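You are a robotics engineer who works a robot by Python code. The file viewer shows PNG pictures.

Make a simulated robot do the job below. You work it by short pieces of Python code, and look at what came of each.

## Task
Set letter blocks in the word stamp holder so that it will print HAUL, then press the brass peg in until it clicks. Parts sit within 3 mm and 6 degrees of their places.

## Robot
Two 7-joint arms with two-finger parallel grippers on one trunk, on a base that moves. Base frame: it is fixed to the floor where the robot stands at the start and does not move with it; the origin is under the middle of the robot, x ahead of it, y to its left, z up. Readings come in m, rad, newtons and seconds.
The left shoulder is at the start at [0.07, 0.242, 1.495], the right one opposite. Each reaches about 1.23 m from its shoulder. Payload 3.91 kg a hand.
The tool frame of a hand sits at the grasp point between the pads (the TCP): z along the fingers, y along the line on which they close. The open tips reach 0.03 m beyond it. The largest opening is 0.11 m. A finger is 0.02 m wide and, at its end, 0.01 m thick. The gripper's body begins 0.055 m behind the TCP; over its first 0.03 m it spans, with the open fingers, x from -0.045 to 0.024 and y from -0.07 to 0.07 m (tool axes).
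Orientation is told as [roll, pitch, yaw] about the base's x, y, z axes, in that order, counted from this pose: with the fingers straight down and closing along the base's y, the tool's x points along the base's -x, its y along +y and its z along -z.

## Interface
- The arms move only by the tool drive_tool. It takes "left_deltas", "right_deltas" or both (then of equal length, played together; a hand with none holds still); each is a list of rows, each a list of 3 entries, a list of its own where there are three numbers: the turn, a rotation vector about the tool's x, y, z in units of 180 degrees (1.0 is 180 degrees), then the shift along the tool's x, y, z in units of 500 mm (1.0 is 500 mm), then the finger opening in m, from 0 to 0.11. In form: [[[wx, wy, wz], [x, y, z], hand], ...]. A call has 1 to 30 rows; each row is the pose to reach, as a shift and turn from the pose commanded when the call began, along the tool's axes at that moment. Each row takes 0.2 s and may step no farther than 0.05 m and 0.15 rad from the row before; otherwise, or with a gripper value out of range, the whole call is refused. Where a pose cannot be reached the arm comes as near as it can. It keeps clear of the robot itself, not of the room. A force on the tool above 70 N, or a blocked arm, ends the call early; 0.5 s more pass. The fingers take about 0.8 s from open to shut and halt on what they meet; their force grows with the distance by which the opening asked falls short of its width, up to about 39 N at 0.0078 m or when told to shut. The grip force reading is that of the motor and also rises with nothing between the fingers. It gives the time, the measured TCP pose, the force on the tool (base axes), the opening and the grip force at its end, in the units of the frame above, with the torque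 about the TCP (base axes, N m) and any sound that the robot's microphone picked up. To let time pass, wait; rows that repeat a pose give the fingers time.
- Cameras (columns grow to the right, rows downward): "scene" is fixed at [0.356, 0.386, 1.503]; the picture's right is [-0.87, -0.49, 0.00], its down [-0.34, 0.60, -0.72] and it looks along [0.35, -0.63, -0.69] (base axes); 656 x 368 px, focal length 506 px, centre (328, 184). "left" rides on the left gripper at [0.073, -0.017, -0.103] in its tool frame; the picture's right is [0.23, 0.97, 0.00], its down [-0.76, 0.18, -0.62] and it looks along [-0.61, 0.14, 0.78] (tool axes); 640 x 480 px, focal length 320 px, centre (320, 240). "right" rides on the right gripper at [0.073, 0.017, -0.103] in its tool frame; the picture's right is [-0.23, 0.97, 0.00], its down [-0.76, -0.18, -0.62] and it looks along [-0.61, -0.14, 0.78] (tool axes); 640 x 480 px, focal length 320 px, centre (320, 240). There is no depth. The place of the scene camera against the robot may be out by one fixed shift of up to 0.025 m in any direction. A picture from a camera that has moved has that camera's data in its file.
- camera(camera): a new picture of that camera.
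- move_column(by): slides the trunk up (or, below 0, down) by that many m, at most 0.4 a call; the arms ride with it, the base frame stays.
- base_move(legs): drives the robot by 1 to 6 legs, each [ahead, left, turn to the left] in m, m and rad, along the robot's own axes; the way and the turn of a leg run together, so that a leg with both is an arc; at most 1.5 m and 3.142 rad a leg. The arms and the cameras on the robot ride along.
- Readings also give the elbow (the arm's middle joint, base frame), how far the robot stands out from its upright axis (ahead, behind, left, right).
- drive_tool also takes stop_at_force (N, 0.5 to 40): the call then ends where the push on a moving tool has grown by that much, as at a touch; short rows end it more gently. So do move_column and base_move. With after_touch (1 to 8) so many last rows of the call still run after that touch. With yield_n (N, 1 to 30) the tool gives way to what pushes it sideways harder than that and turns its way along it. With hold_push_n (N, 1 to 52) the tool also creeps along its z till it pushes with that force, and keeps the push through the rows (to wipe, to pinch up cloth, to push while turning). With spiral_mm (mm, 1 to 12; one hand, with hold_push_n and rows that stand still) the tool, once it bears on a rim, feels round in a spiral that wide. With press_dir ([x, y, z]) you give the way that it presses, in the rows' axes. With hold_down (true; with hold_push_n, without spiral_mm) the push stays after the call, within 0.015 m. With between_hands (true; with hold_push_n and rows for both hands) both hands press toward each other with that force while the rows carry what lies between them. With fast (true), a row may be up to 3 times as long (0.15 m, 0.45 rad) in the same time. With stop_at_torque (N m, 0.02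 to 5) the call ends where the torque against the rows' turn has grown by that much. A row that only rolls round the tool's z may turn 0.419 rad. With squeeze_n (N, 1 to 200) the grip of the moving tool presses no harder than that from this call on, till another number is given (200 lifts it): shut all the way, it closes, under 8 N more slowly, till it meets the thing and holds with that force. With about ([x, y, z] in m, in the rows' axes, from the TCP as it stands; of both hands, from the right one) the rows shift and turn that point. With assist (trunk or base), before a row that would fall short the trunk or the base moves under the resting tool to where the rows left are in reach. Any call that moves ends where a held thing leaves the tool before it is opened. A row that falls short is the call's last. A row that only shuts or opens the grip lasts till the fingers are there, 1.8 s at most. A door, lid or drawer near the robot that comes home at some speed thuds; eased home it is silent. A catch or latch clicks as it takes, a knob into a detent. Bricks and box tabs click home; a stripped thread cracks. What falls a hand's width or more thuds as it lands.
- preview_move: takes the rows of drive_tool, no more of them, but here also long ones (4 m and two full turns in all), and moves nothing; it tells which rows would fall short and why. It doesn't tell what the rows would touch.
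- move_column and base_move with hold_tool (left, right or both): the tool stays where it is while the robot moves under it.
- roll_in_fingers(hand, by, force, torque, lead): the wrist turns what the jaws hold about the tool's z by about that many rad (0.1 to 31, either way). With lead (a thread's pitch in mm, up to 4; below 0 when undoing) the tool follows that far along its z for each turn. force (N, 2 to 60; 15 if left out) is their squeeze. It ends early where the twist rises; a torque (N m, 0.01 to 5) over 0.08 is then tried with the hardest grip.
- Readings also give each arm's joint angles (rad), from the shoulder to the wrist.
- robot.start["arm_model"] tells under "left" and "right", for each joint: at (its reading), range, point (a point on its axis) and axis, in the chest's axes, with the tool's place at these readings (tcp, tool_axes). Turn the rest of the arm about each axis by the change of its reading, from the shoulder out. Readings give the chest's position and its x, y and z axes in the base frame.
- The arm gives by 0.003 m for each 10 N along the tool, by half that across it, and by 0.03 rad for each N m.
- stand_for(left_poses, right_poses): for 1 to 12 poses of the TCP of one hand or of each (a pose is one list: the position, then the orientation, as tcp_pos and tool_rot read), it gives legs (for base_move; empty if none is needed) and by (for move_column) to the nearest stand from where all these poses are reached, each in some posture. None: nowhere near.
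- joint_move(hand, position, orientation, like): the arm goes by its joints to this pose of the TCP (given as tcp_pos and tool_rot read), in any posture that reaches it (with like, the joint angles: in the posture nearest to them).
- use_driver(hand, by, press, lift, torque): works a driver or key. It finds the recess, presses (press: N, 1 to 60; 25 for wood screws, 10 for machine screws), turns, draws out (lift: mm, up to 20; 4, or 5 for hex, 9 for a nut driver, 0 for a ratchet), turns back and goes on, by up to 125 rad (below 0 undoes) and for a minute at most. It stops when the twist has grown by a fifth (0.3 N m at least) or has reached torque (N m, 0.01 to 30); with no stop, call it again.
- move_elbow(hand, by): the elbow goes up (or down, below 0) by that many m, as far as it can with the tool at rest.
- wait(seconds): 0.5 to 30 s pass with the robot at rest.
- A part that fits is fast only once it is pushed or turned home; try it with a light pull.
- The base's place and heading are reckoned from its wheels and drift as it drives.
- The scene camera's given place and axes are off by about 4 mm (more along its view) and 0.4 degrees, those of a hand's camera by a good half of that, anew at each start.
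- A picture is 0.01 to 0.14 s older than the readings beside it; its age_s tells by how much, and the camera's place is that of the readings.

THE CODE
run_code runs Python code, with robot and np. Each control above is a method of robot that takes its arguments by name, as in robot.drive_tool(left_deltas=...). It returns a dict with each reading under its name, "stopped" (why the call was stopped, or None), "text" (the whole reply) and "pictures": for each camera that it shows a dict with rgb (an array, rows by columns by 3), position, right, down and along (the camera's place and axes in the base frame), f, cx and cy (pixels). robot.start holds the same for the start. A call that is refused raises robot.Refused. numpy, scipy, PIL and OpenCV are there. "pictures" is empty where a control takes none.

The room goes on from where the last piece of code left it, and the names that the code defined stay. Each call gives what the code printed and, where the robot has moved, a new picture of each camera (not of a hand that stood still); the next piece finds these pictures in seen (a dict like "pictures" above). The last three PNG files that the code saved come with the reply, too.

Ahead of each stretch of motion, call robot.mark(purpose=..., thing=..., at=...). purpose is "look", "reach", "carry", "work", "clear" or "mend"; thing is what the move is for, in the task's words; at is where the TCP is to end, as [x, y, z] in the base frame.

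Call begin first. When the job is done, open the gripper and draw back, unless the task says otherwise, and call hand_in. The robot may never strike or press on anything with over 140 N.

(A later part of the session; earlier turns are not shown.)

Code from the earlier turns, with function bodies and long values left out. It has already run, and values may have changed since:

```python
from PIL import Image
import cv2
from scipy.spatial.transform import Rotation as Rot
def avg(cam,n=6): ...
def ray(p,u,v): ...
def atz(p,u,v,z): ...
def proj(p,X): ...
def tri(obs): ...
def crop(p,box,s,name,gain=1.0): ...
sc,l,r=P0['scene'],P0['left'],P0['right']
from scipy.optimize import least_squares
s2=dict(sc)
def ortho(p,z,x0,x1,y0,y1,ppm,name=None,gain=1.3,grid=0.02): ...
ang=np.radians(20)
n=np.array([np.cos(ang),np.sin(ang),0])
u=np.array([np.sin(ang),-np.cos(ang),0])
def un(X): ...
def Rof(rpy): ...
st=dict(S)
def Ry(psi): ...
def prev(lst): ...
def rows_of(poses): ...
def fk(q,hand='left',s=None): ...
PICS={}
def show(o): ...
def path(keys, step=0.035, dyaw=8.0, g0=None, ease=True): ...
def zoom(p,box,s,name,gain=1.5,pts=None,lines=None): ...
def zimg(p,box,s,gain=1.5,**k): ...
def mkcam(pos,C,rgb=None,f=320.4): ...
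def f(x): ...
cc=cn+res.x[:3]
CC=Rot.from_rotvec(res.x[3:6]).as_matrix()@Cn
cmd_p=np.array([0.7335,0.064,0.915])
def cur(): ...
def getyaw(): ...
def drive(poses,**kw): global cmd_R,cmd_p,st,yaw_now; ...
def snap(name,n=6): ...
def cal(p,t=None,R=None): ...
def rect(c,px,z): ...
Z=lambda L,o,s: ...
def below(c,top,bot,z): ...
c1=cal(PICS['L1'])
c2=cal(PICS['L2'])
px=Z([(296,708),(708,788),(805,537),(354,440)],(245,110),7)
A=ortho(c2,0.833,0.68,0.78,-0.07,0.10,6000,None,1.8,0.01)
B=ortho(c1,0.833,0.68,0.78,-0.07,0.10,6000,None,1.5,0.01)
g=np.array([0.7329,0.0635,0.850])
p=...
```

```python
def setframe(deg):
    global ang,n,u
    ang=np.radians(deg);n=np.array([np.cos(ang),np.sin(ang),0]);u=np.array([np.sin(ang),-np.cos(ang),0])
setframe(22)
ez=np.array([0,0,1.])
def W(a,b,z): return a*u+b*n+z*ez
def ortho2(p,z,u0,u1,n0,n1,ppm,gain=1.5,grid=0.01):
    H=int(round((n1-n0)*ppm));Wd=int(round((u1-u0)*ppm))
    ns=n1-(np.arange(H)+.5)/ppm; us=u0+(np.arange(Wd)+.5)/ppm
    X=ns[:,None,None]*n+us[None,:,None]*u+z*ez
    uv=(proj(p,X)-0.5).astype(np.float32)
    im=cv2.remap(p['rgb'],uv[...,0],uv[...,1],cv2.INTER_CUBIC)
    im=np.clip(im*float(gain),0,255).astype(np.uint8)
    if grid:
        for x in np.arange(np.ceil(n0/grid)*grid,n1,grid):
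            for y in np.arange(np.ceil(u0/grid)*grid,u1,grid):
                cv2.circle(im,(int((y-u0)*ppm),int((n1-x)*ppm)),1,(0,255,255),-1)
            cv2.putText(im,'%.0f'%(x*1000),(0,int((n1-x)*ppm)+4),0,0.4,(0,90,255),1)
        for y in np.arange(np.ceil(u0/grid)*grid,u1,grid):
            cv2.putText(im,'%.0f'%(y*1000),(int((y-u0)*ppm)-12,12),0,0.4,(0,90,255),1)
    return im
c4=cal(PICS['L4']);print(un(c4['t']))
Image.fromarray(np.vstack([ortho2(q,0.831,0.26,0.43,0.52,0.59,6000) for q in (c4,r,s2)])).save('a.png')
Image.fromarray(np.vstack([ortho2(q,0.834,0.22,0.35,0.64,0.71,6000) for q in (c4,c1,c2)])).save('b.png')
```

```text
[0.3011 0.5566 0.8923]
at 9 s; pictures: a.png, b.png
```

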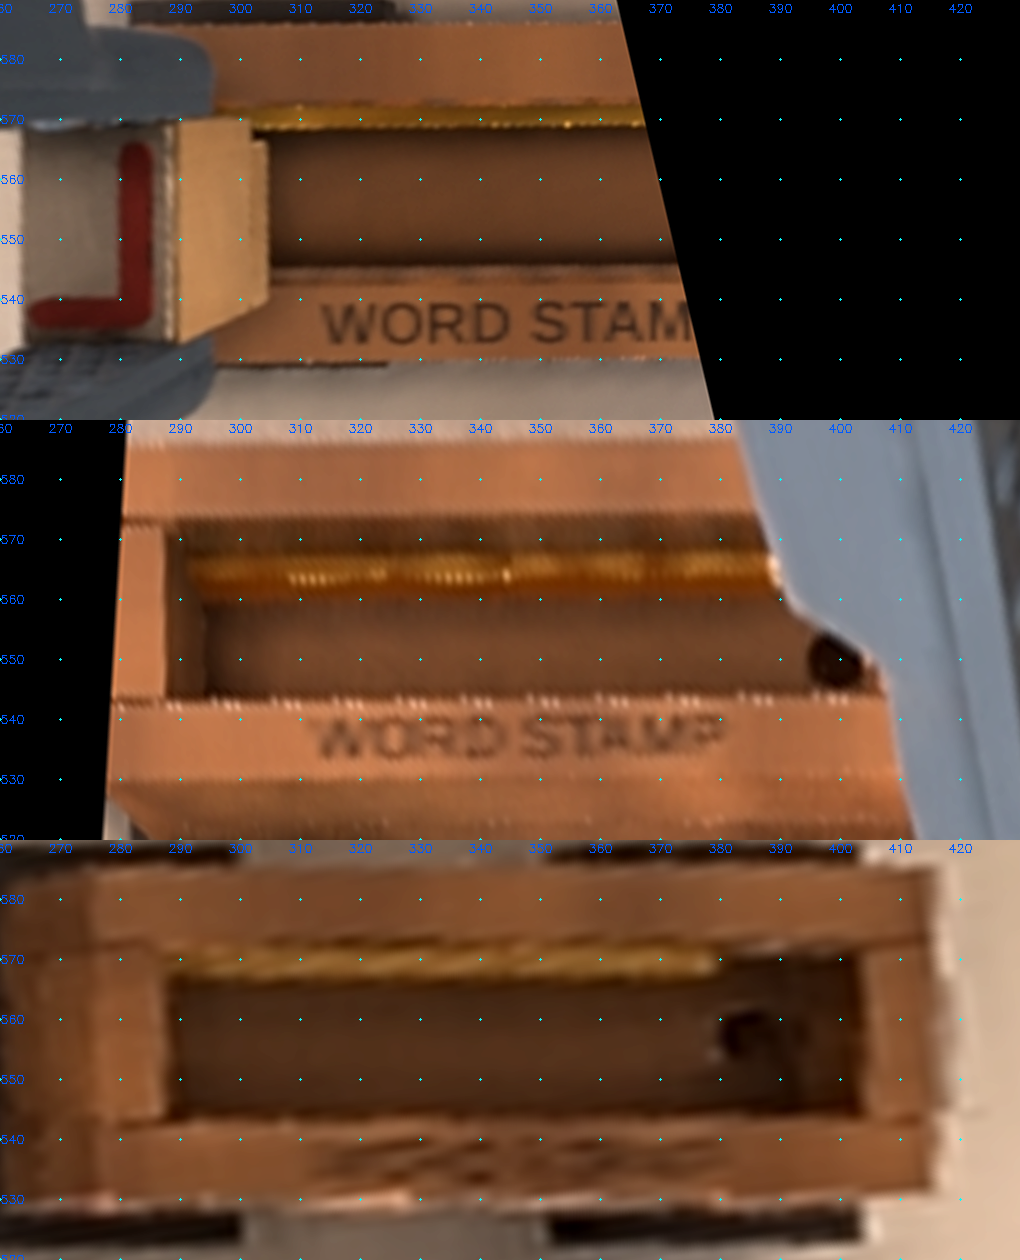

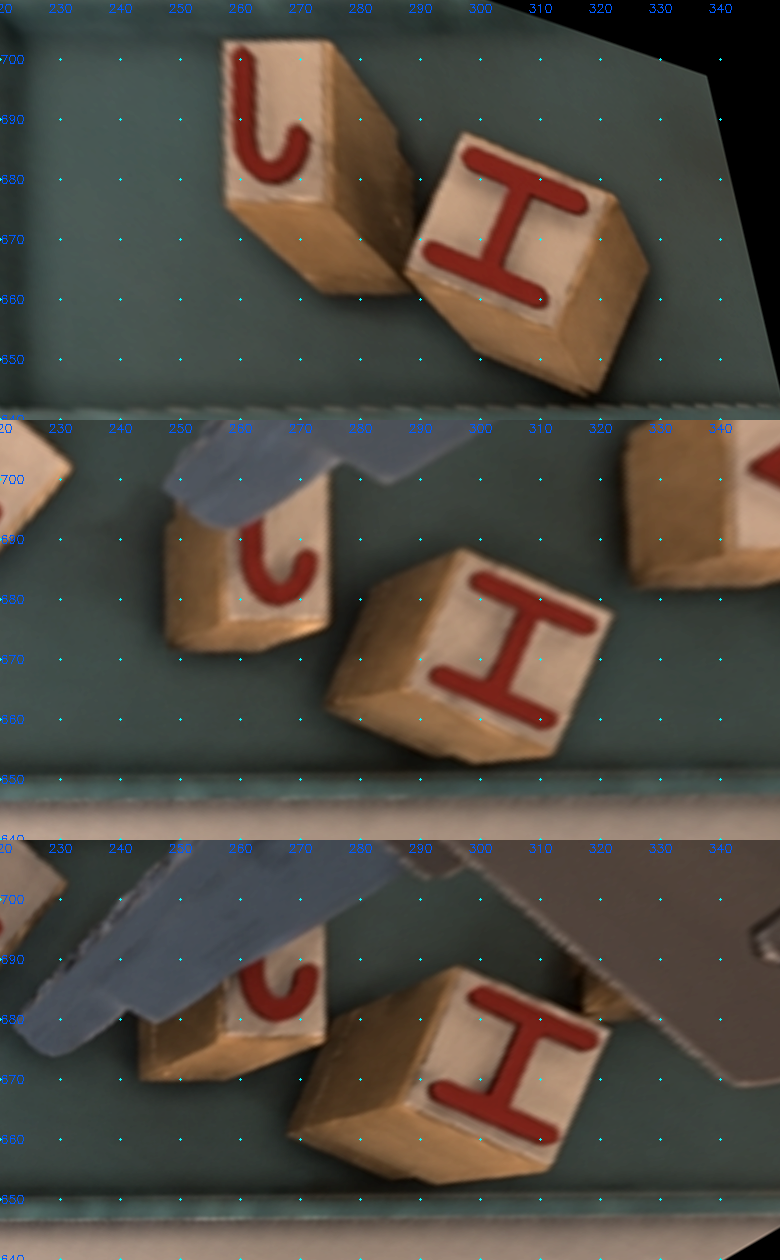

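```python
CT=mkcam(cc,CC)
def fitblock(obs,w,x0=None,fixh=0.028):
    # block in tool frame; obs: ((sx,sy,depth),(u,v)); sx along width, sy along 28mm
    def pts(x,L): return np.array([x[:3]+Rot.from_rotvec(x[3:6]).apply([a*w/2,b*fixh/2,d]) for a,b,d in L])
    def f(x): return np.r_[((proj(CT,pts(x,[o[0] for o in obs]))-[o[1] for o in obs])/0.4).ravel(),x[3:6]/0.01]
    r_=least_squares(f,[0,0,0.018,0,0,0],x_scale=0.001);print('block top centre in tool mm',(r_.x[:3]*1000).round(2),'rot',np.degrees(r_.x[3:]).round(2),r_.fun.round(1));return r_.x
x=fitblock([((1,-1,0),(293,171.3)),((1,1,0),(357.6,183.6)),((1,1,.028),(352.6,157.2))],0.0195)
print(un(c4['t']+c4['R']@(x[:3]+[0,0,0.028])))
def edge_n(c,z,n0,us,half=0.002,ch=None):
    out=[]
    for a in us:
        ns=np.linspace(n0-half,n0+half,81)
        X=np.array([[W(a+da,b,z) for b in ns] for da in np.linspace(-.003,.003,13)])
        uv=(proj(c,X)-.5).astype(np.float32)
        v=cv2.remap(c['rgb'].astype(np.float32),uv[...,0],uv[...,1],cv2.INTER_CUBIC).mean(0)
        gq=np.linalg.norm(np.gradient(cv2.GaussianBlur(v,(1,15),0),axis=0),axis=1);out.append(ns[gq.argmax()])
    return np.round(np.array(out)*1000,2)
us=np.arange(0.31,0.365,0.01)
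for n0 in (0.5858,0.5725,0.543,0.5298): print(edge_n(c4,0.831,n0,us,0.0015))
```

```text
block top centre in tool mm [-0.5   0.44 20.61] rot [-0.12 -0.34 -0.55] [ 0.3 -0.6 -0.   1.1 -0.4 -0.6 -0.2 -0.6 -1. ]
[0.3003 0.5564 0.8437]
[586.14 586.1  586.17 586.32 586.36 586.44]
[572.24 573.36 572.35 572.42 572.54 572.65]
[542.21 542.25 542.29 542.4  542.48 542.62]
[528.56 528.68 529.91 530.25 530.29 530.33]
at 9 s; pictures: none, as the robot has not moved
```

```python
b=cmd_p+n*0.0012-u*0.0008
o=drive([(b-ez*0.008,112.3,0),(b-ez*0.016,112.3,0),(b-ez*0.0235,112.3,0)],stop_at_force=5)
p=snap('L5');c5=cal(p);print(un(c5['t']))
zoom(p,(200,0,440,250),5,'a.png',1.7)
Image.fromarray(np.vstack([ortho2(q,0.831,0.26,0.43,0.52,0.59,6000) for q in (c4,c5)])).save('b.png')
```

```text
stopped: None | pos [0.6288, -0.0717, 0.8691] rot [ -0.17  -0.23 112.24] F [1.2, -0.1, -0.4] T [0.07, 0.02, 0.0] open 0.0269 gf 22.7 q7 -0.07
    left joints allow a turn about the tool's z of: [3.316, -3.316]
    meas-cmd mm [-0.  -1.7  2.6]
    cam-derived - cmd mm [ 0.6 -0.7  2.4] [ 0.22 -0.24 -0.16] [ 0.28 -0.07 -0.06]
[0.3017 0.5566 0.869 ]
at 11 s; pictures: scene, left, a.png, b.png
```

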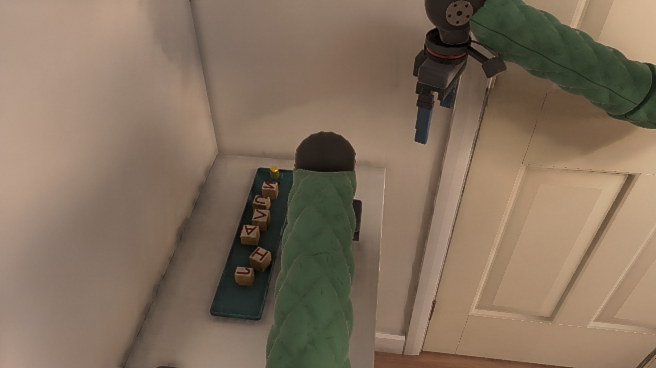

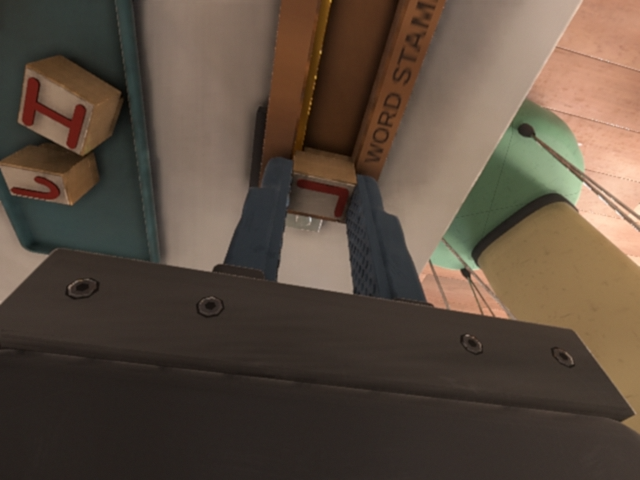

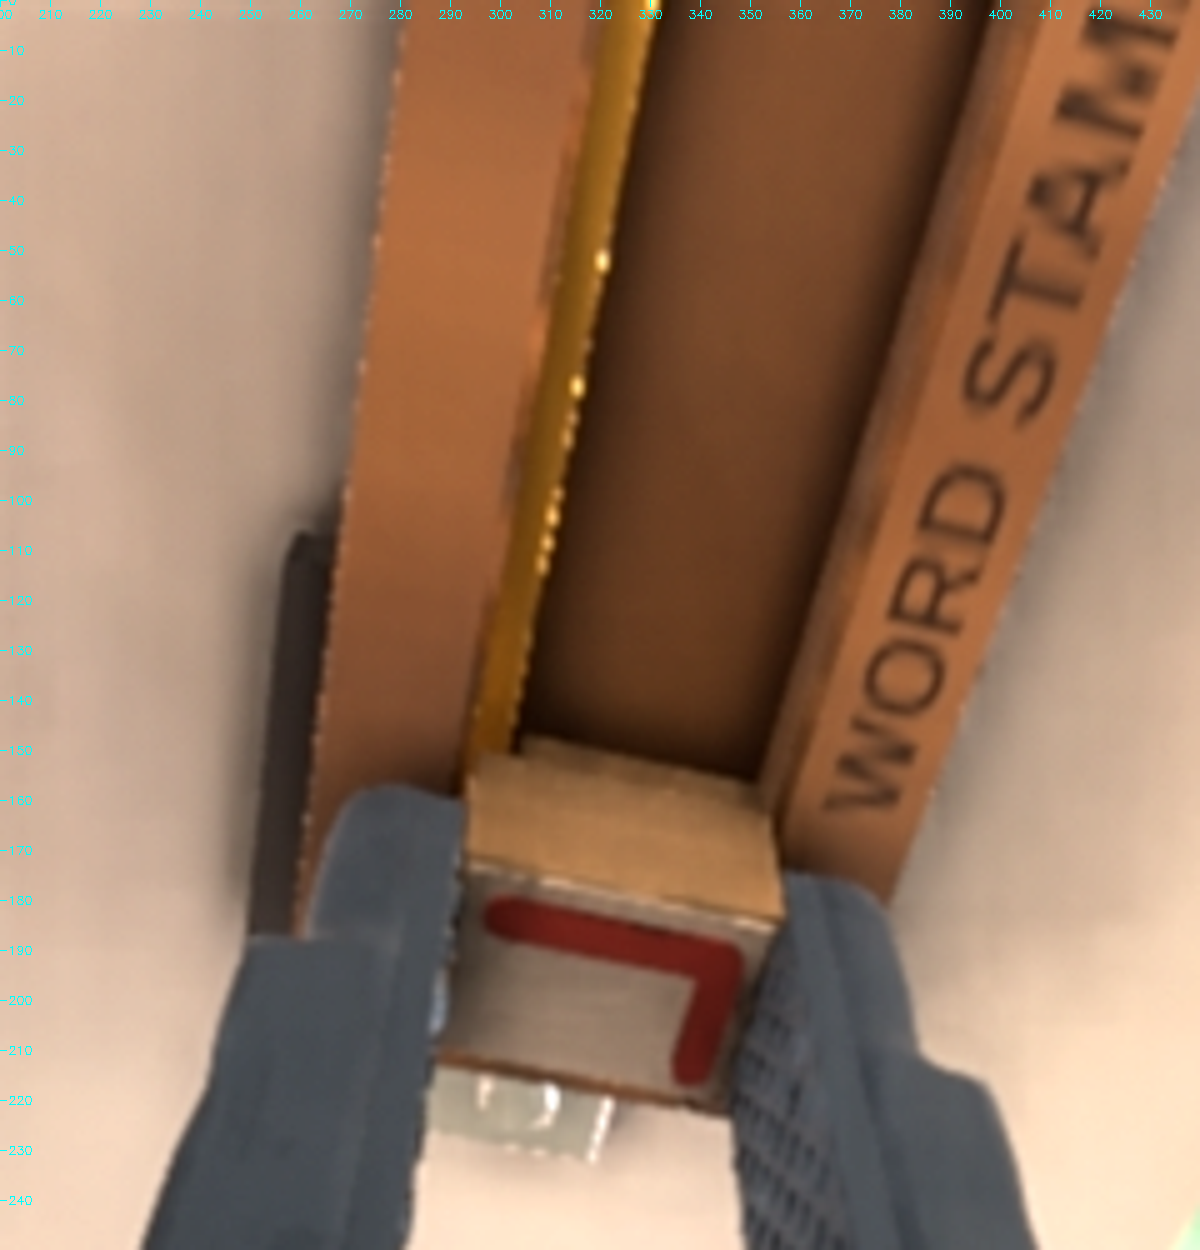

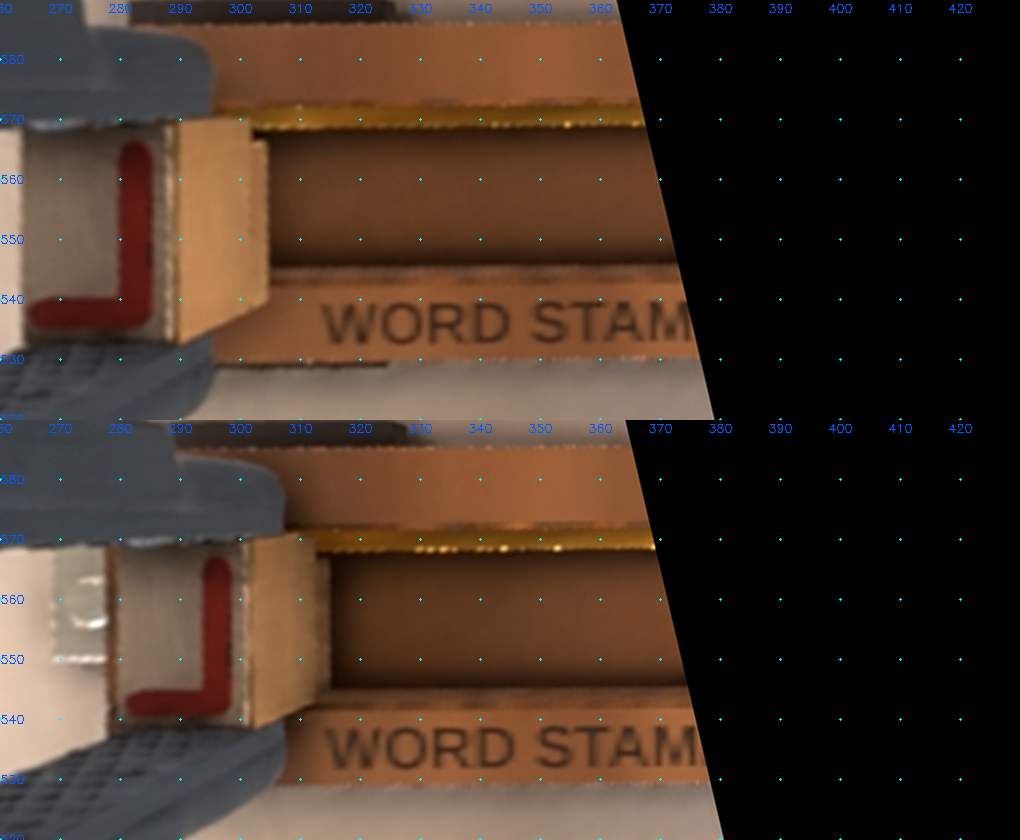

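```python
b=cmd_p.copy()
o=drive([(b-u*0.0008*k-ez*min(0.001,0.0004*k),112.3,0) for k in range(1,9)],stop_at_force=3)
p=snap('L6');c6=cal(p);print(un(c6['t']))
Image.fromarray(np.vstack([ortho2(q,0.831,0.26,0.43,0.52,0.59,6000) for q in (c5,c6)])).save('b.png')
```

```text
stopped: stopped in row 6 (left hand): the force on the tool changed by as much as was asked; the commanded pose now lies on the row's line, as far along as the tool got | pos [0.6276, -0.0688, 0.8666] rot [-1.7000e-01 -1.1000e-01  1.1224e+02] F [-0.2, -0.5, -0.4] T [-0.01, -0.02, -0.01] open 0.0269 gf 22.6 q7 -0.07
    left joints allow a turn about the tool's z of: [3.316, -3.316]
    stopped in row 6 (left hand): the force on the tool changed by as much as was asked; the commanded pose now lies on the row's line, as far along as the tool got
    meas-cmd mm [ 1.2 -4.7  1.1]
    cam-derived - cmd mm [ 1.1 -3.3  0.5] [ 0.15 -0.21 -0.07] [ 0.17 -0.12 -0.06]
[0.2982 0.5564 0.8663]
at 12 s; pictures: scene, b.png
```

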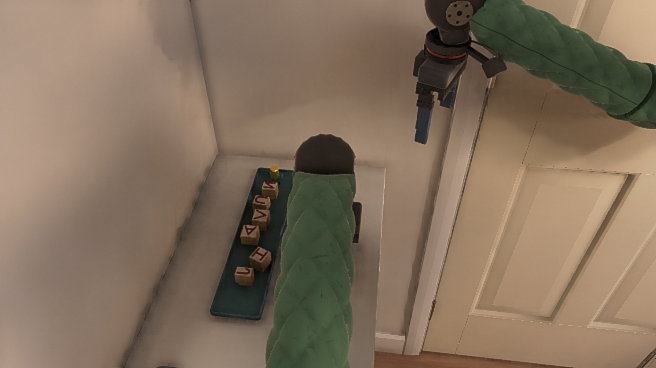

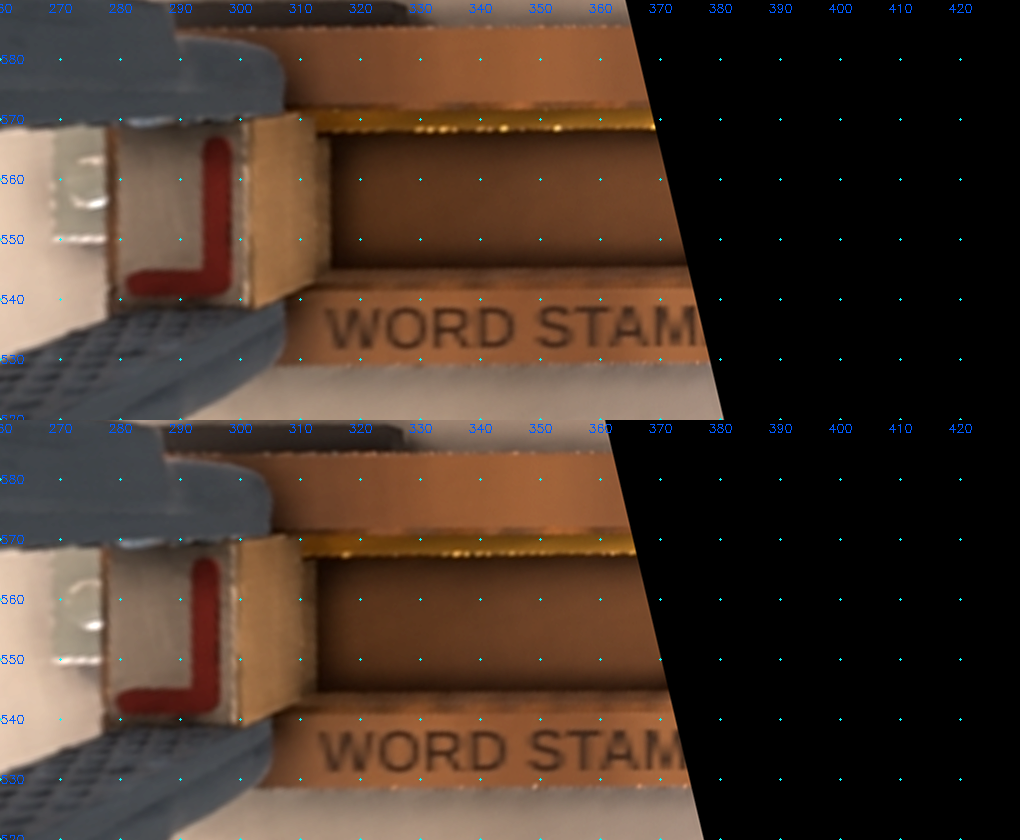

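```python
cmd_p=b-u*0.0028-ez*0.001
b=cmd_p-ez*0.001
robot.mark(purpose='clear',thing='letter block L',at=(b+ez*0.035).tolist())
drive([(b,112.3,0),(b,112.3,0.038)])
p=snap('L7')
h=W(0.3554,0.7022,0.880)-[0.0008,0,0]
robot.mark(purpose='reach',thing='letter block A',at=[h[0],h[1],0.849])
pp=path([(b+ez*0.04,112.3,0.04),(h+ez*0.02,112.3,0.044),(h,112.3,0.044)],g0=0.038);print(len(pp))
drive(pp)
p=snap('A1');ca=cal(p);print(un(ca['t']))
Image.fromarray(np.vstack([ortho2(q,0.833,0.28,0.46,0.65,0.73,6000) for q in (ca,l)])).save('b.png')
zoom(PICS['L7'],(240,100,400,250),6,'a.png',1.7)
```

```text
stopped: None | pos [0.6281, -0.0689, 0.8661] rot [-6.0000e-02 -2.3000e-01  1.1224e+02] F [-1.5, 0.1, -0.2] T [-0.01, -0.01, -0.01] open 0.0382 gf 0.0 q7 -0.072
    left joints allow a turn about the tool's z of: [3.316, -3.316]
    meas-cmd mm [ 0.3 -1.5  1.6]
    cam-derived - cmd mm [ 1.6 -0.8  1.1] [ 0.24 -0.21 -0.09] [ 0.23  0.03 -0.06]
7
stopped: None | pos [0.7823, -0.0674, 0.8805] rot [-6.0000e-02 -3.4000e-01  1.1213e+02] F [-0.8, -0.1, 0.2] T [-0.04, 0.03, -0.04] open 0.0423 gf 0.0 q7 -0.26
    left joints allow a turn about the tool's z of: [2.967, -3.491]
    meas-cmd mm [-1.1 -0.9  0.5]
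    cam-derived - cmd mm [-0.5  0.2  2.1] [ 0.28 -0.06 -0.16] [ 0.34  0.08 -0.17]
[0.3552 0.7006 0.8813]
at 15 s; pictures: scene, left, b.png, a.png
```

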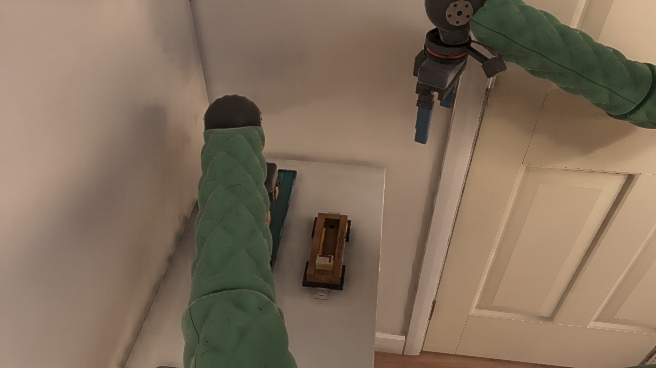

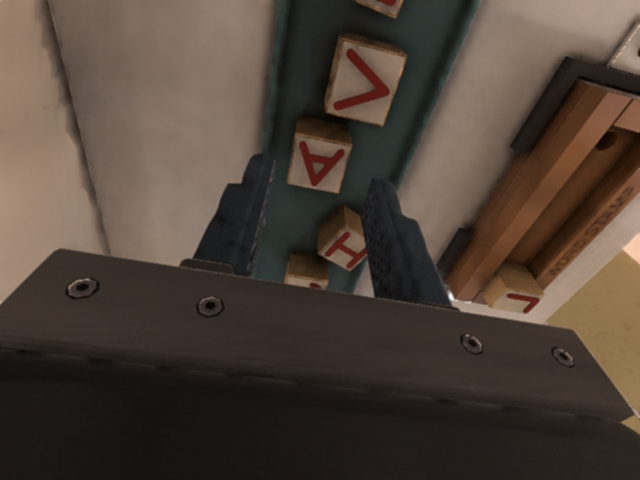

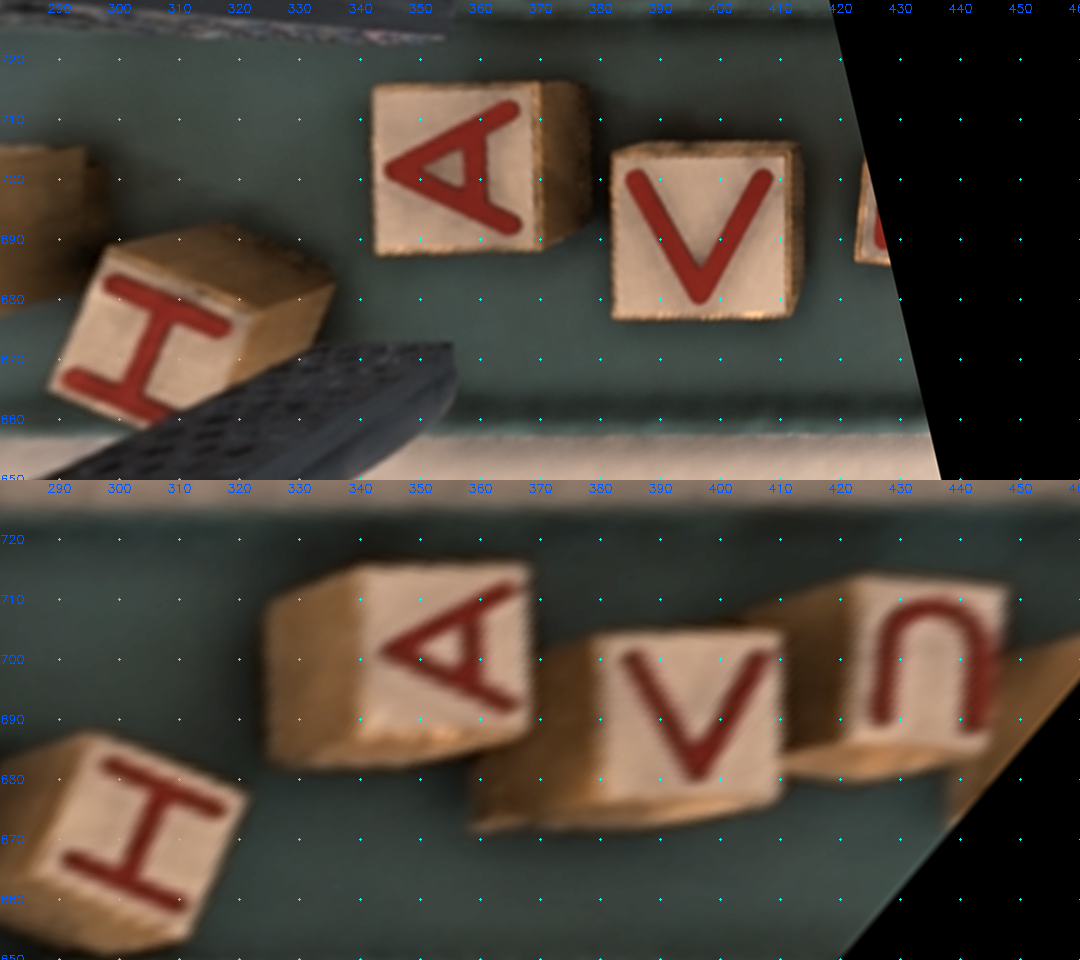

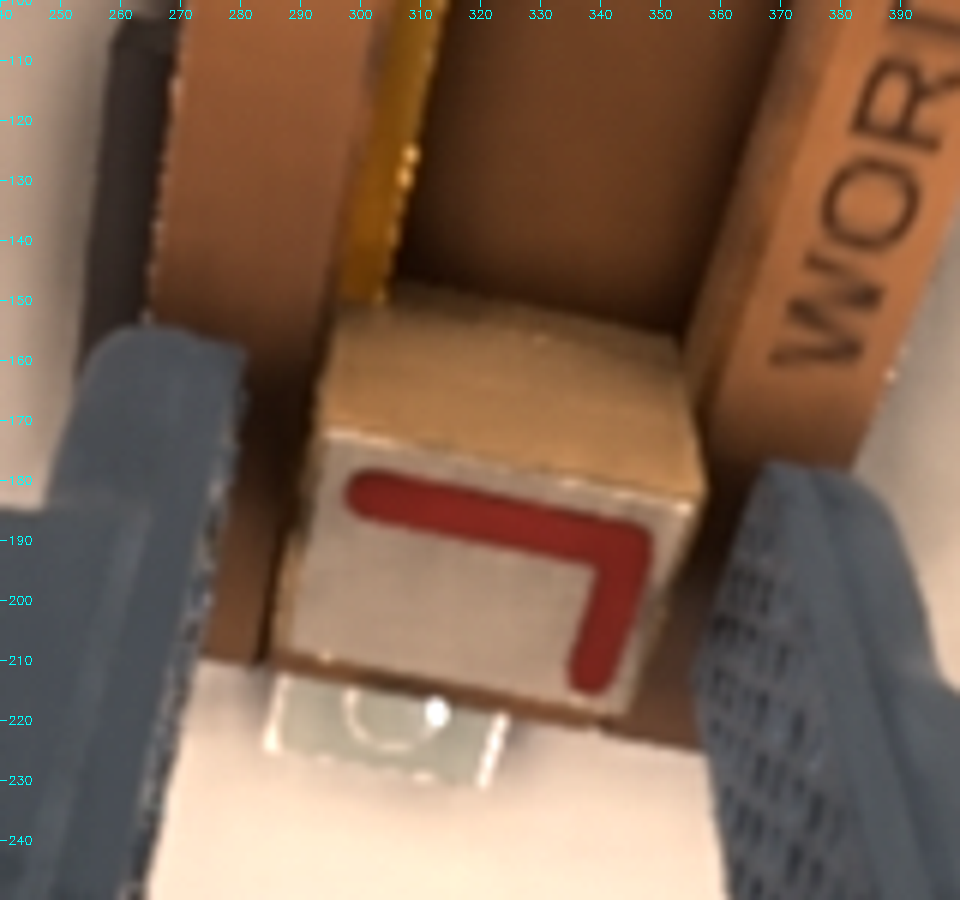

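```python
g=cmd_p+u*0.0009+n*0.0012;g[2]=0.849
robot.mark(purpose='reach',thing='letter block A',at=g.tolist())
drive([(g+ez*0.018,113.5,0.042),(g+ez*0.005,113.5,0.042),(g,113.5,0.042),(g,113.5,0.042),(g,113.5,0)])
p=snap('A2')
if 0.024<st['left_opening']<0.031 and not st['stopped']:
    h=W(0.3504,0.5575,0.886)
    robot.mark(purpose='carry',thing='letter block A',at=[h[0],h[1],0.864])
    pp=path([(g+ez*0.052,113.5,0),(h+ez*0.016,26,0),(h,22.3,0)]);print(len(pp))
    drive(pp)
    p=snap('A3');zoom(p,(170,70,450,250),4.5,'a.png',1.7)
    ca3=cal(p);print(un(ca3['t']))
    Image.fromarray(np.vstack([ortho2(q,0.831,0.26,0.43,0.52,0.59,6000) for q in (c4,ca3,ca)])).save('b.png')
```

```text
stopped: None | pos [0.7856, -0.0678, 0.8492] rot [ 0.0000e+00 -1.1000e-01  1.1362e+02] F [-0.6, -0.5, -0.9] T [-0.03, 0.04, -0.01] open 0.0269 gf 21.9 q7 -0.269
    left_mean force: [-0.28, -0.16, 0.1]
    right_mean force: [0.18, 0.09, 0.02]
    left joints allow a turn about the tool's z of: [2.967, -3.491]
    meas-cmd mm [ 0.7 -0.9  0.2]
    cam-derived - cmd mm [ 0.5 -1.   1.7] [ 0.07 -0.11  0.1 ] [0.11 0.05 0.12]
14
stopped: None | pos [0.647, -0.1167, 0.8862] rot [ 0.11  0.   22.4 ] F [0.8, 1.0, 0.4] T [0.02, -0.02, 0.01] open 0.0269 gf 22.3 q7 -1.454
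    left joints allow a turn about the tool's z of: [1.745, -4.887]
    meas-cmd mm [-1.2 -0.7  0.2]
    cam-derived - cmd mm [-1.  -0.7  0.2] [-0.06  0.1   0.08] [0.11 0.04 0.1 ]
[0.3506 0.5562 0.8862]
at 20 s; pictures: scene, left, a.png, b.png
```

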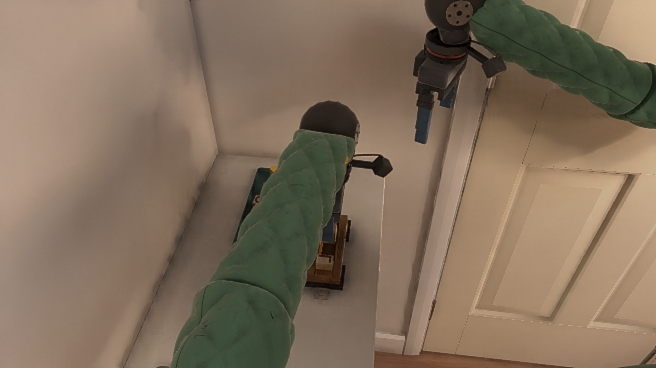

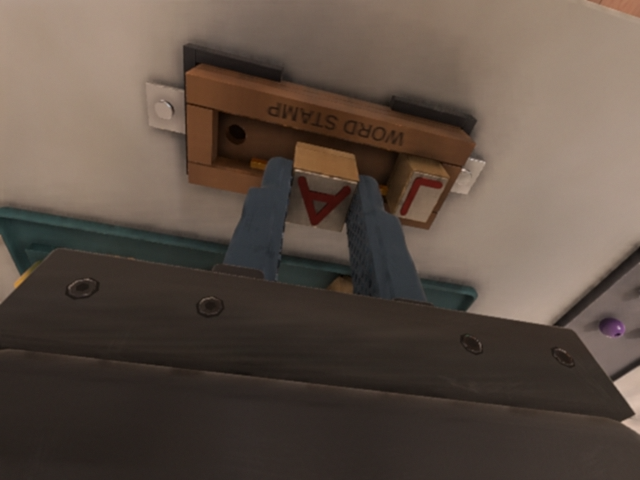

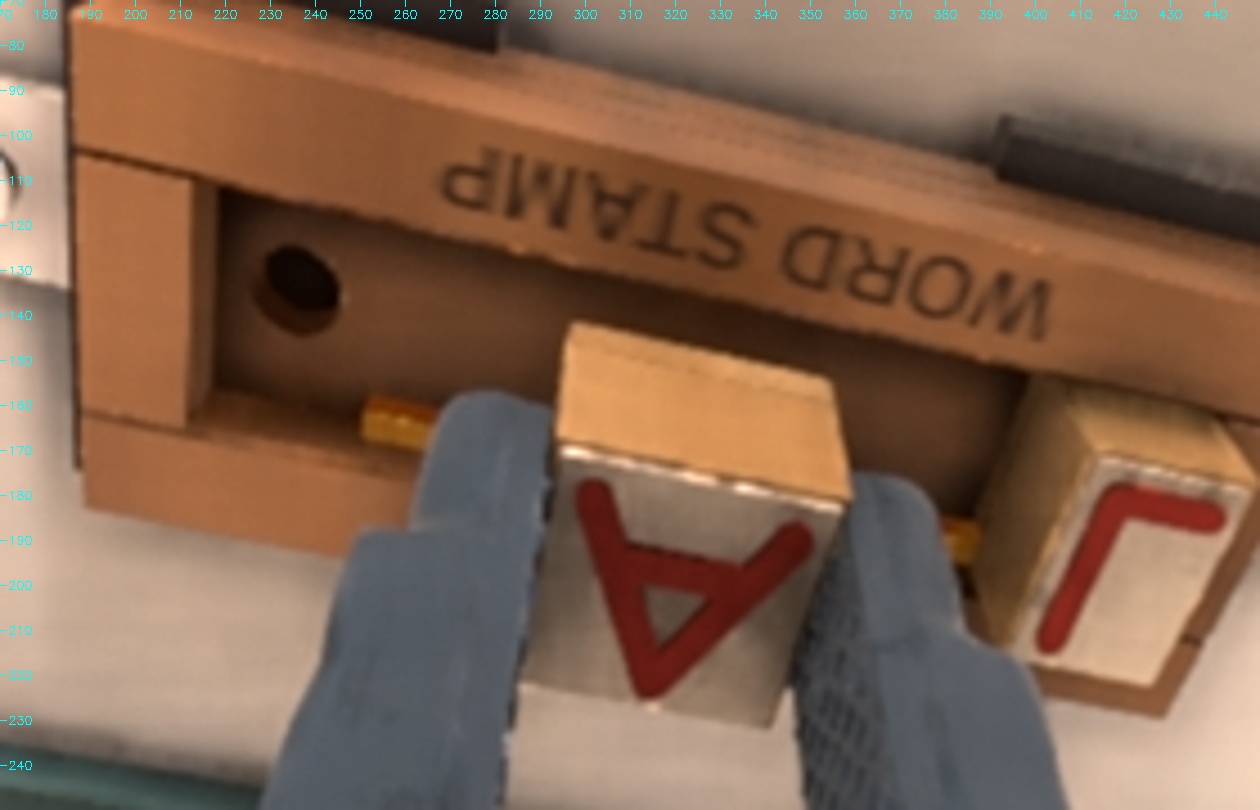

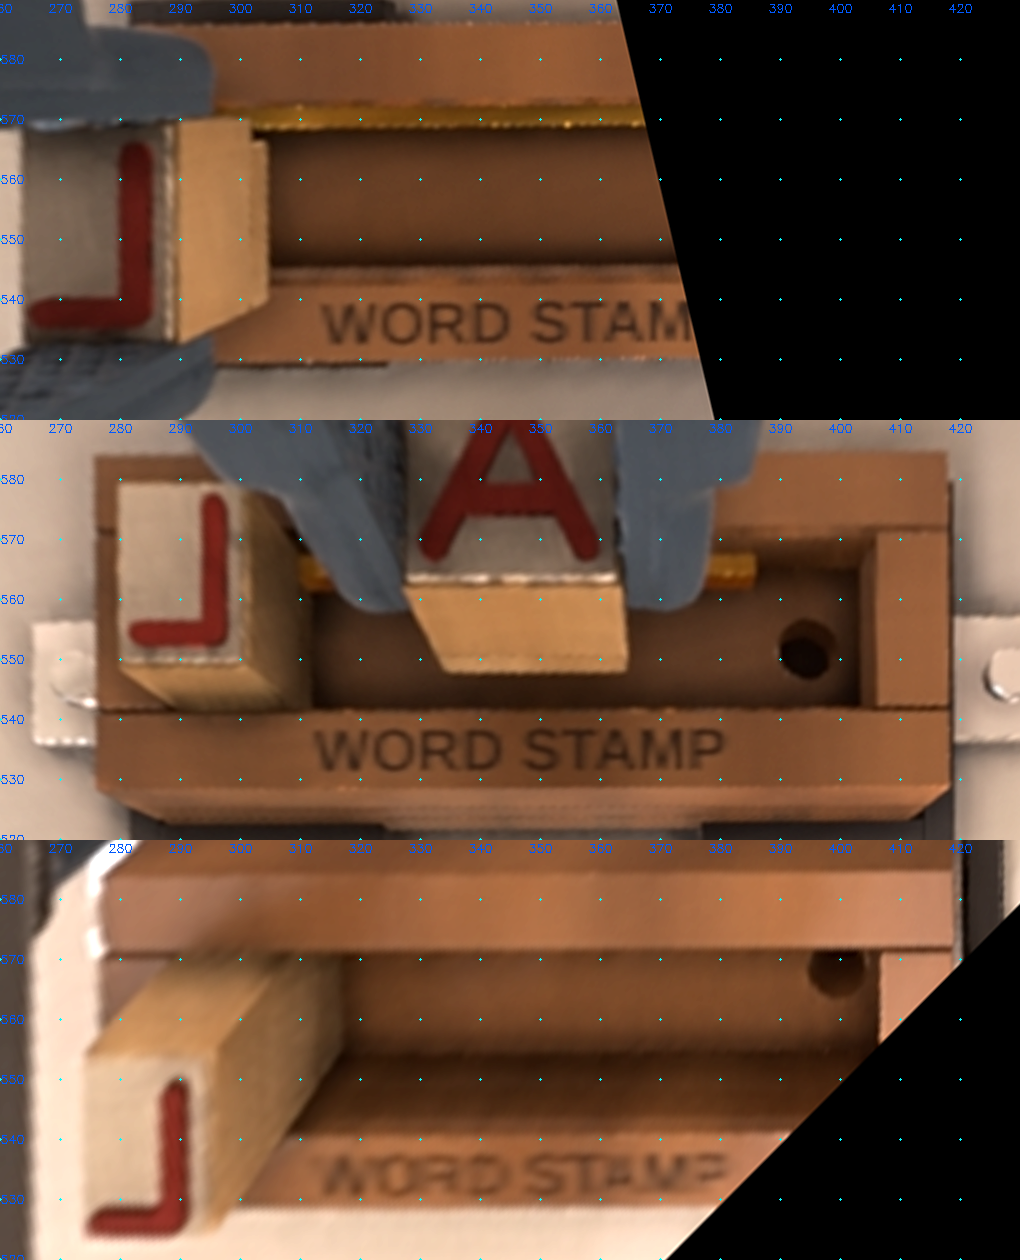

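```python
q=Z([(556,443),(851,500),(570,321),(832,377),(772,728)],(170,70),4.5)
x=fitblock(list(zip([(1,-1,0),(1,1,0),(1,-1,.028),(1,1,.028)],q)),0.028)
print(un(ca3['t']+ca3['R']@(x[:3]+Rot.from_rotvec(x[3:]).apply([0,0,0.028]))))
for zt in (0.017,0.018,0.019): print([un(atz(ca3,*a,ca3['t'][2]-zt-d)) for a,d in zip(q,[0,0,.028,.028,0])])
ca2=cal(PICS['A2']);print(un(ca2['t']))
us=np.arange(0.32,0.40,0.015)
for n0 in (0.5417,0.5287): print(edge_n(ca3,0.831,n0,us,0.0015))
X,e=tri([(ca3,*proj(ca3,W(0.3945,0.5517,0.831))),(ca,*proj(ca,W(0.3994,0.5681,0.831))),(r,498,167)]);print(un(X),e)
Image.fromarray(np.vstack([ortho2(ca3,0.819,0.26,0.43,0.52,0.59,6000,2.2),ortho2(ca3,0.847,0.26,0.43,0.52,0.59,6000),ortho2(ca,0.847,0.26,0.43,0.52,0.59,6000)])).save('b.png')
```

```text
block top centre in tool mm [-1.99  0.23 17.83] rot [-0.08  0.17 -0.57] [-0.8 -0.9  1.2  1.   1.3  0.3 -1.9 -0.4 -0.1  0.3 -1. ]
[0.3503 0.5581 0.8403]
[array([0.3645, 0.5442, 0.8692]), array([0.3371, 0.5435, 0.8692]), array([0.3648, 0.544 , 0.8412]), array([0.3363, 0.5436, 0.8412]), array([0.337 , 0.5704, 0.8692])]
[array([0.3645, 0.5446, 0.8682]), array([0.3368, 0.544 , 0.8682]), array([0.3648, 0.5444, 0.8402]), array([0.3361, 0.544 , 0.8402]), array([0.3367, 0.5712, 0.8682])]
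[array([0.3644, 0.5451, 0.8672]), array([0.3366, 0.5445, 0.8672]), array([0.3648, 0.5448, 0.8392]), array([0.3359, 0.5443, 0.8392]), array([0.3365, 0.5719, 0.8672])]
[0.3571 0.7028 0.8499]
[541.66 541.74 541.59 541.89 541.92 541.96]
[528.78 528.59 528.62 528.78 528.81 528.85]
[0.3968 0.5569 0.8197] [array([-0.8,  0.6]), array([-0.7,  1. ]), array([-0.4, -0.3])]
at 20 s; pictures: b.png
```

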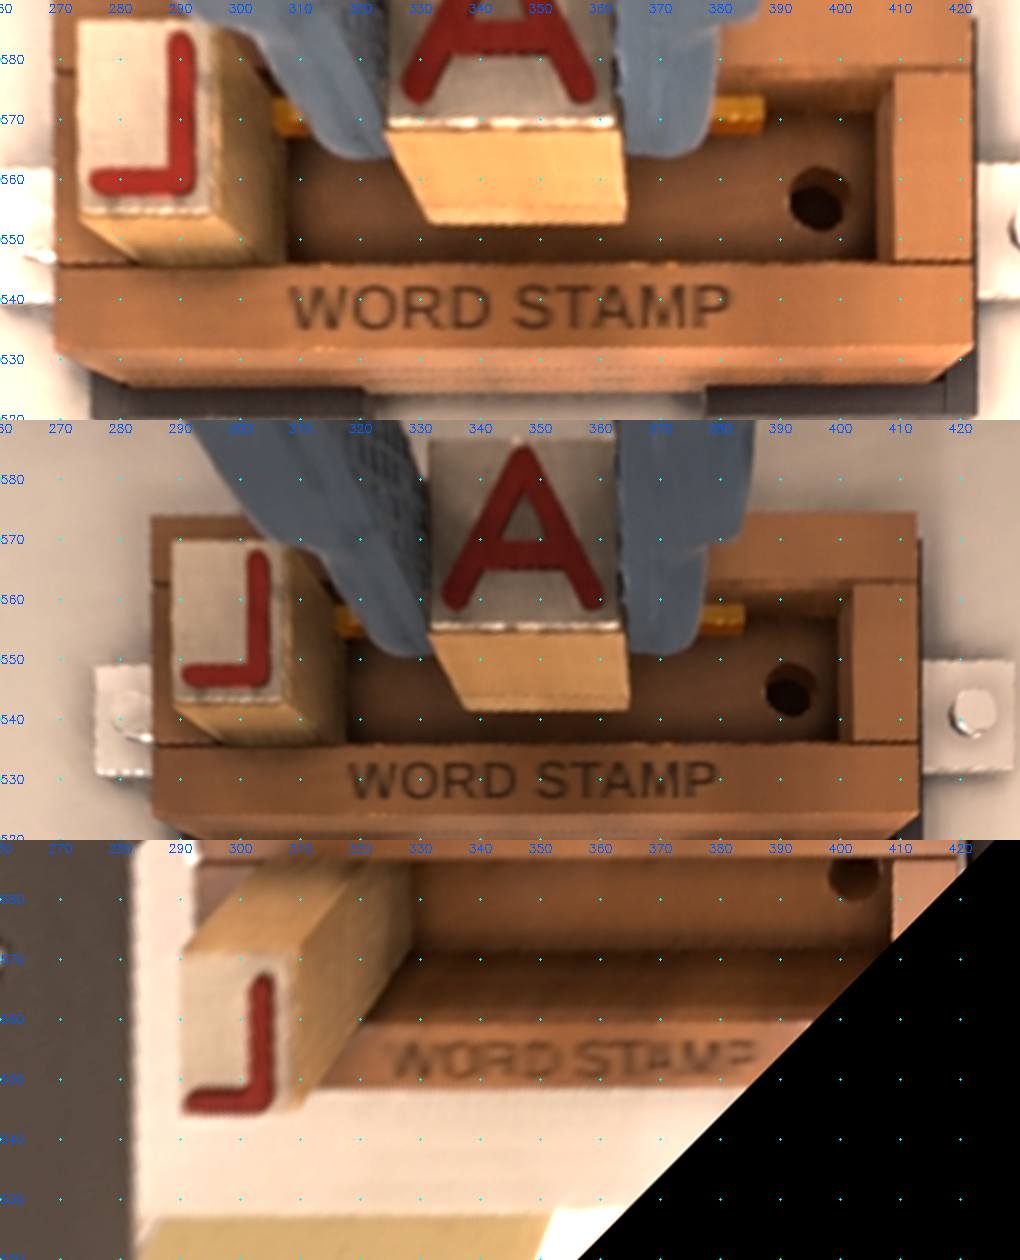

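```python
b=cmd_p-n*0.0013
o=drive([(b-ez*d,21.8,0) for d in (0.005,0.010,0.015,0.019,0.0205,0.0215)],stop_at_force=4)
p=snap('A4');ca4=cal(p);print(un(ca4['t']))
zoom(p,(170,70,450,250),4.5,'a.png',1.7)
Image.fromarray(np.vstack([ortho2(ca4,z,0.26,0.43,0.52,0.59,6000,2) for z in (0.831,0.847)])).save('b.png')
```

```text
stopped: None | pos [0.6469, -0.1179, 0.8673] rot [ 0.23  0.17 22.  ] F [0.5, 0.9, 0.4] T [0.02, -0.02, 0.01] open 0.0269 gf 22.4 q7 -1.475
    left joints allow a turn about the tool's z of: [1.745, -4.887]
    meas-cmd mm [-0.1 -1.4  2.8]
    cam-derived - cmd mm [ 0.1 -1.7  2.9] [0.02 0.07 0.19] [0.15 0.24 0.2 ]
[0.3519 0.5557 0.8674]
at 21 s; pictures: scene, left, a.png, b.png
```

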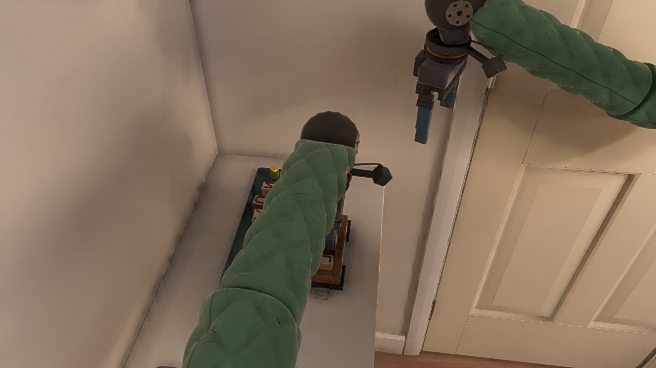

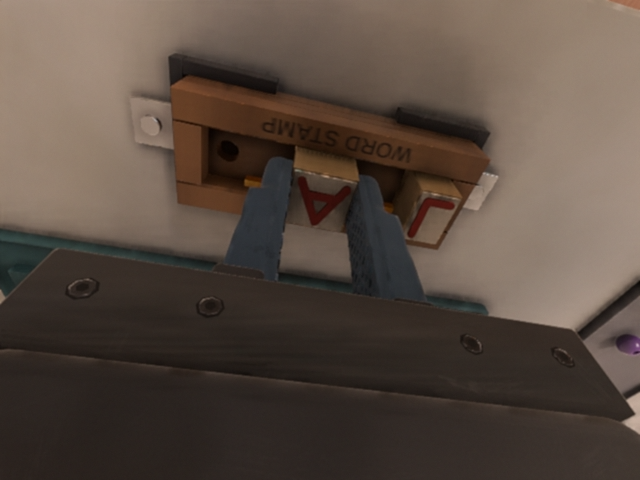

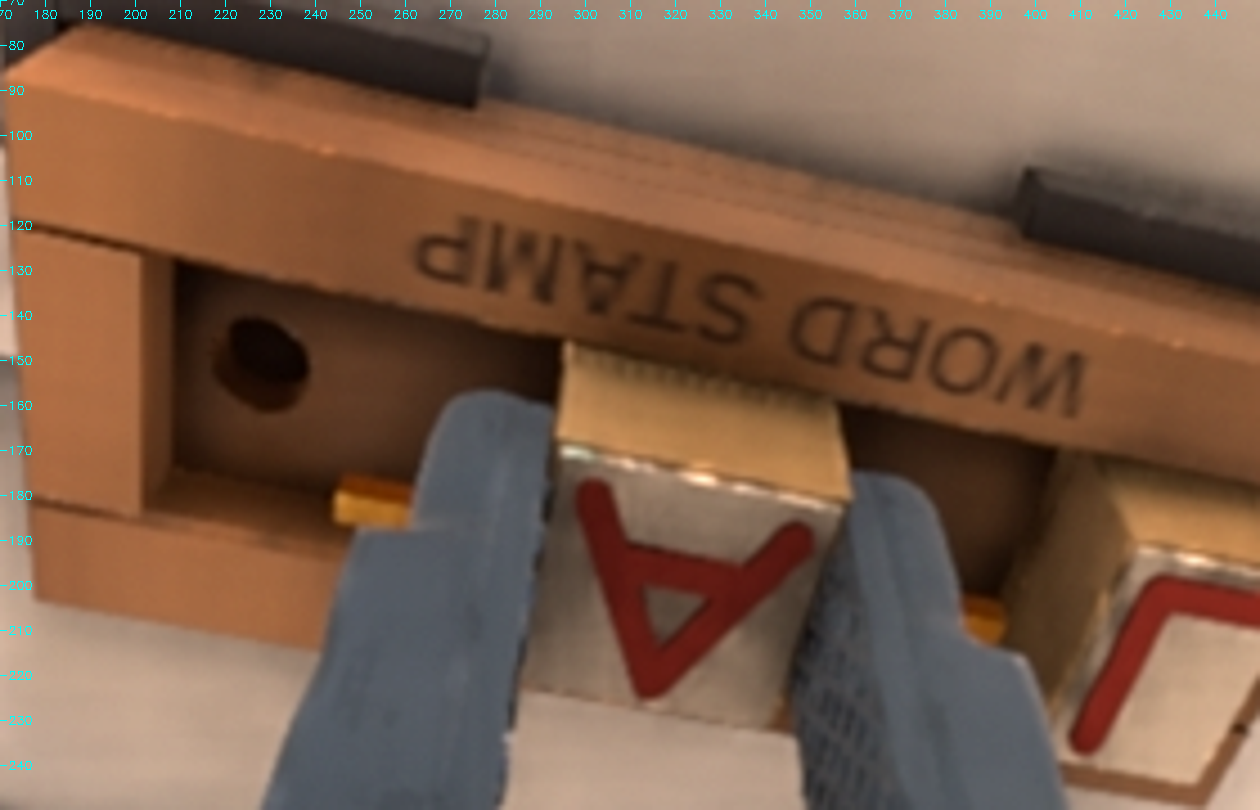

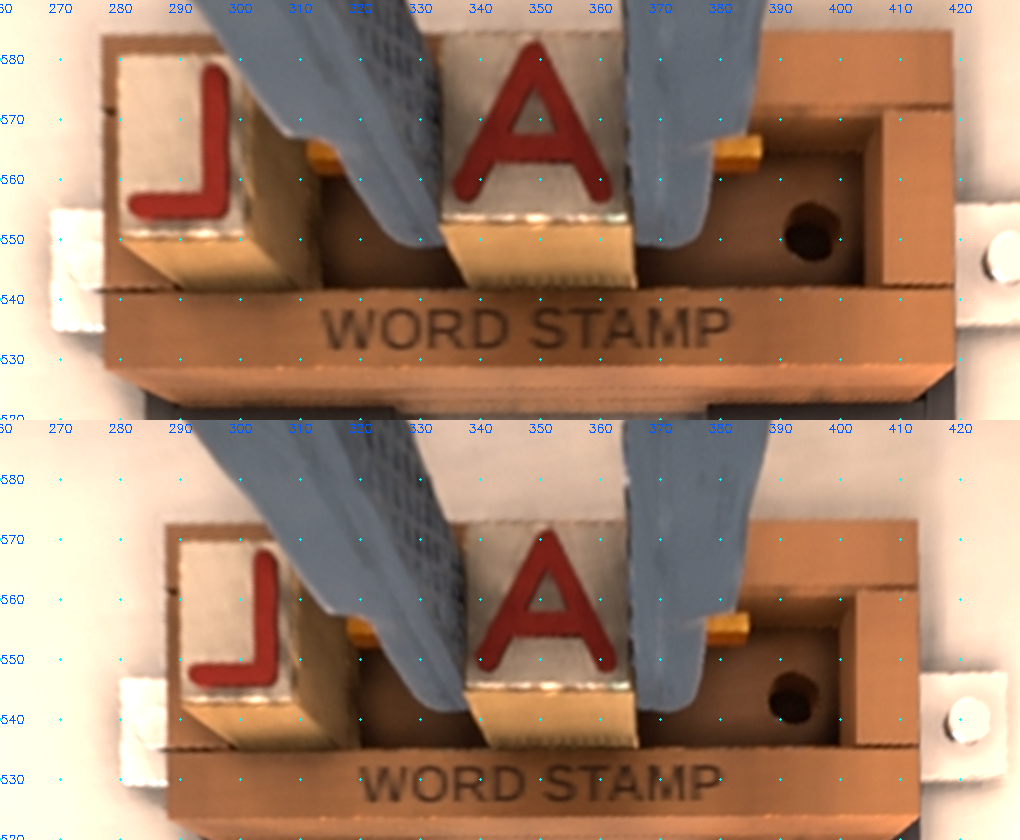

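```python
b=cmd_p-ez*0.0025
drive([(b,21.8,0)])
robot.mark(purpose='clear',thing='letter block A',at=(b+ez*0.035).tolist())
drive([(b,21.8,0.036)])
p=snap('A5')
h=W(0.4348,0.6995,0.878)
robot.mark(purpose='reach',thing='letter block U',at=[h[0],h[1],0.849])
pp=path([(b+ez*0.042,21.8,0.036),(h+ez*0.02,104,0.044),(h,107.5,0.044)],g0=0.036);print(len(pp))
drive(pp)
p=snap('U1');cu=cal(p);print(un(cu['t']))
ca5=cal(PICS['A5'])
Image.fromarray(np.vstack([ortho2(ca5,z,0.26,0.43,0.52,0.59,6000,2) for z in (0.831,0.847)])).save('a.png')
Image.fromarray(ortho2(cu,0.833,0.37,0.54,0.65,0.74,6000,1.7)).save('b.png')
```

```text
stopped: None | pos [0.6456, -0.117, 0.8639] rot [ 0.23  0.17 22.  ] F [0.4, 0.0, -0.3] T [0.04, -0.01, 0.01] open 0.0269 gf 22.4 q7 -1.477
    left joints allow a turn about the tool's z of: [1.745, -4.887]
    meas-cmd mm [-1.4 -0.5  1.9]
stopped: None | pos [0.6466, -0.1181, 0.8626] rot [ 0.23  0.17 22.  ] F [-0.3, 0.2, 0.1] T [-0.02, -0.01, -0.04] open 0.0358 gf 0.0 q7 -1.478
    left_mean force: [-0.06, 0.15, -0.08]
    right_mean force: [-0.22, -0.1, -0.07]
    left joints allow a turn about the tool's z of: [1.745, -4.887]
    meas-cmd mm [-0.4 -1.6  0.6]
    cam-derived - cmd mm [-0.3 -1.5  2.2] [-0.04  0.15  0.08] [0.15 0.24 0.2 ]
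13
stopped: None | pos [0.8117, -0.142, 0.8798] rot [  0.     0.11 107.6 ] F [-1.2, 0.8, 1.0] T [0.02, -0.02, 0.0] open 0.0452 gf 0.2 q7 -0.356
    left joints allow a turn about the tool's z of: [2.793, -3.491]
    meas-cmd mm [ 0.3 -0.9  1.8]
    cam-derived - cmd mm [-0.4 -1.4  1.3] [-0.03 -0.09  0.06] [-0.11 -0.03  0.1 ]
[0.4358 0.699  0.8796]
at 26 s; pictures: scene, left, a.png, b.png
```

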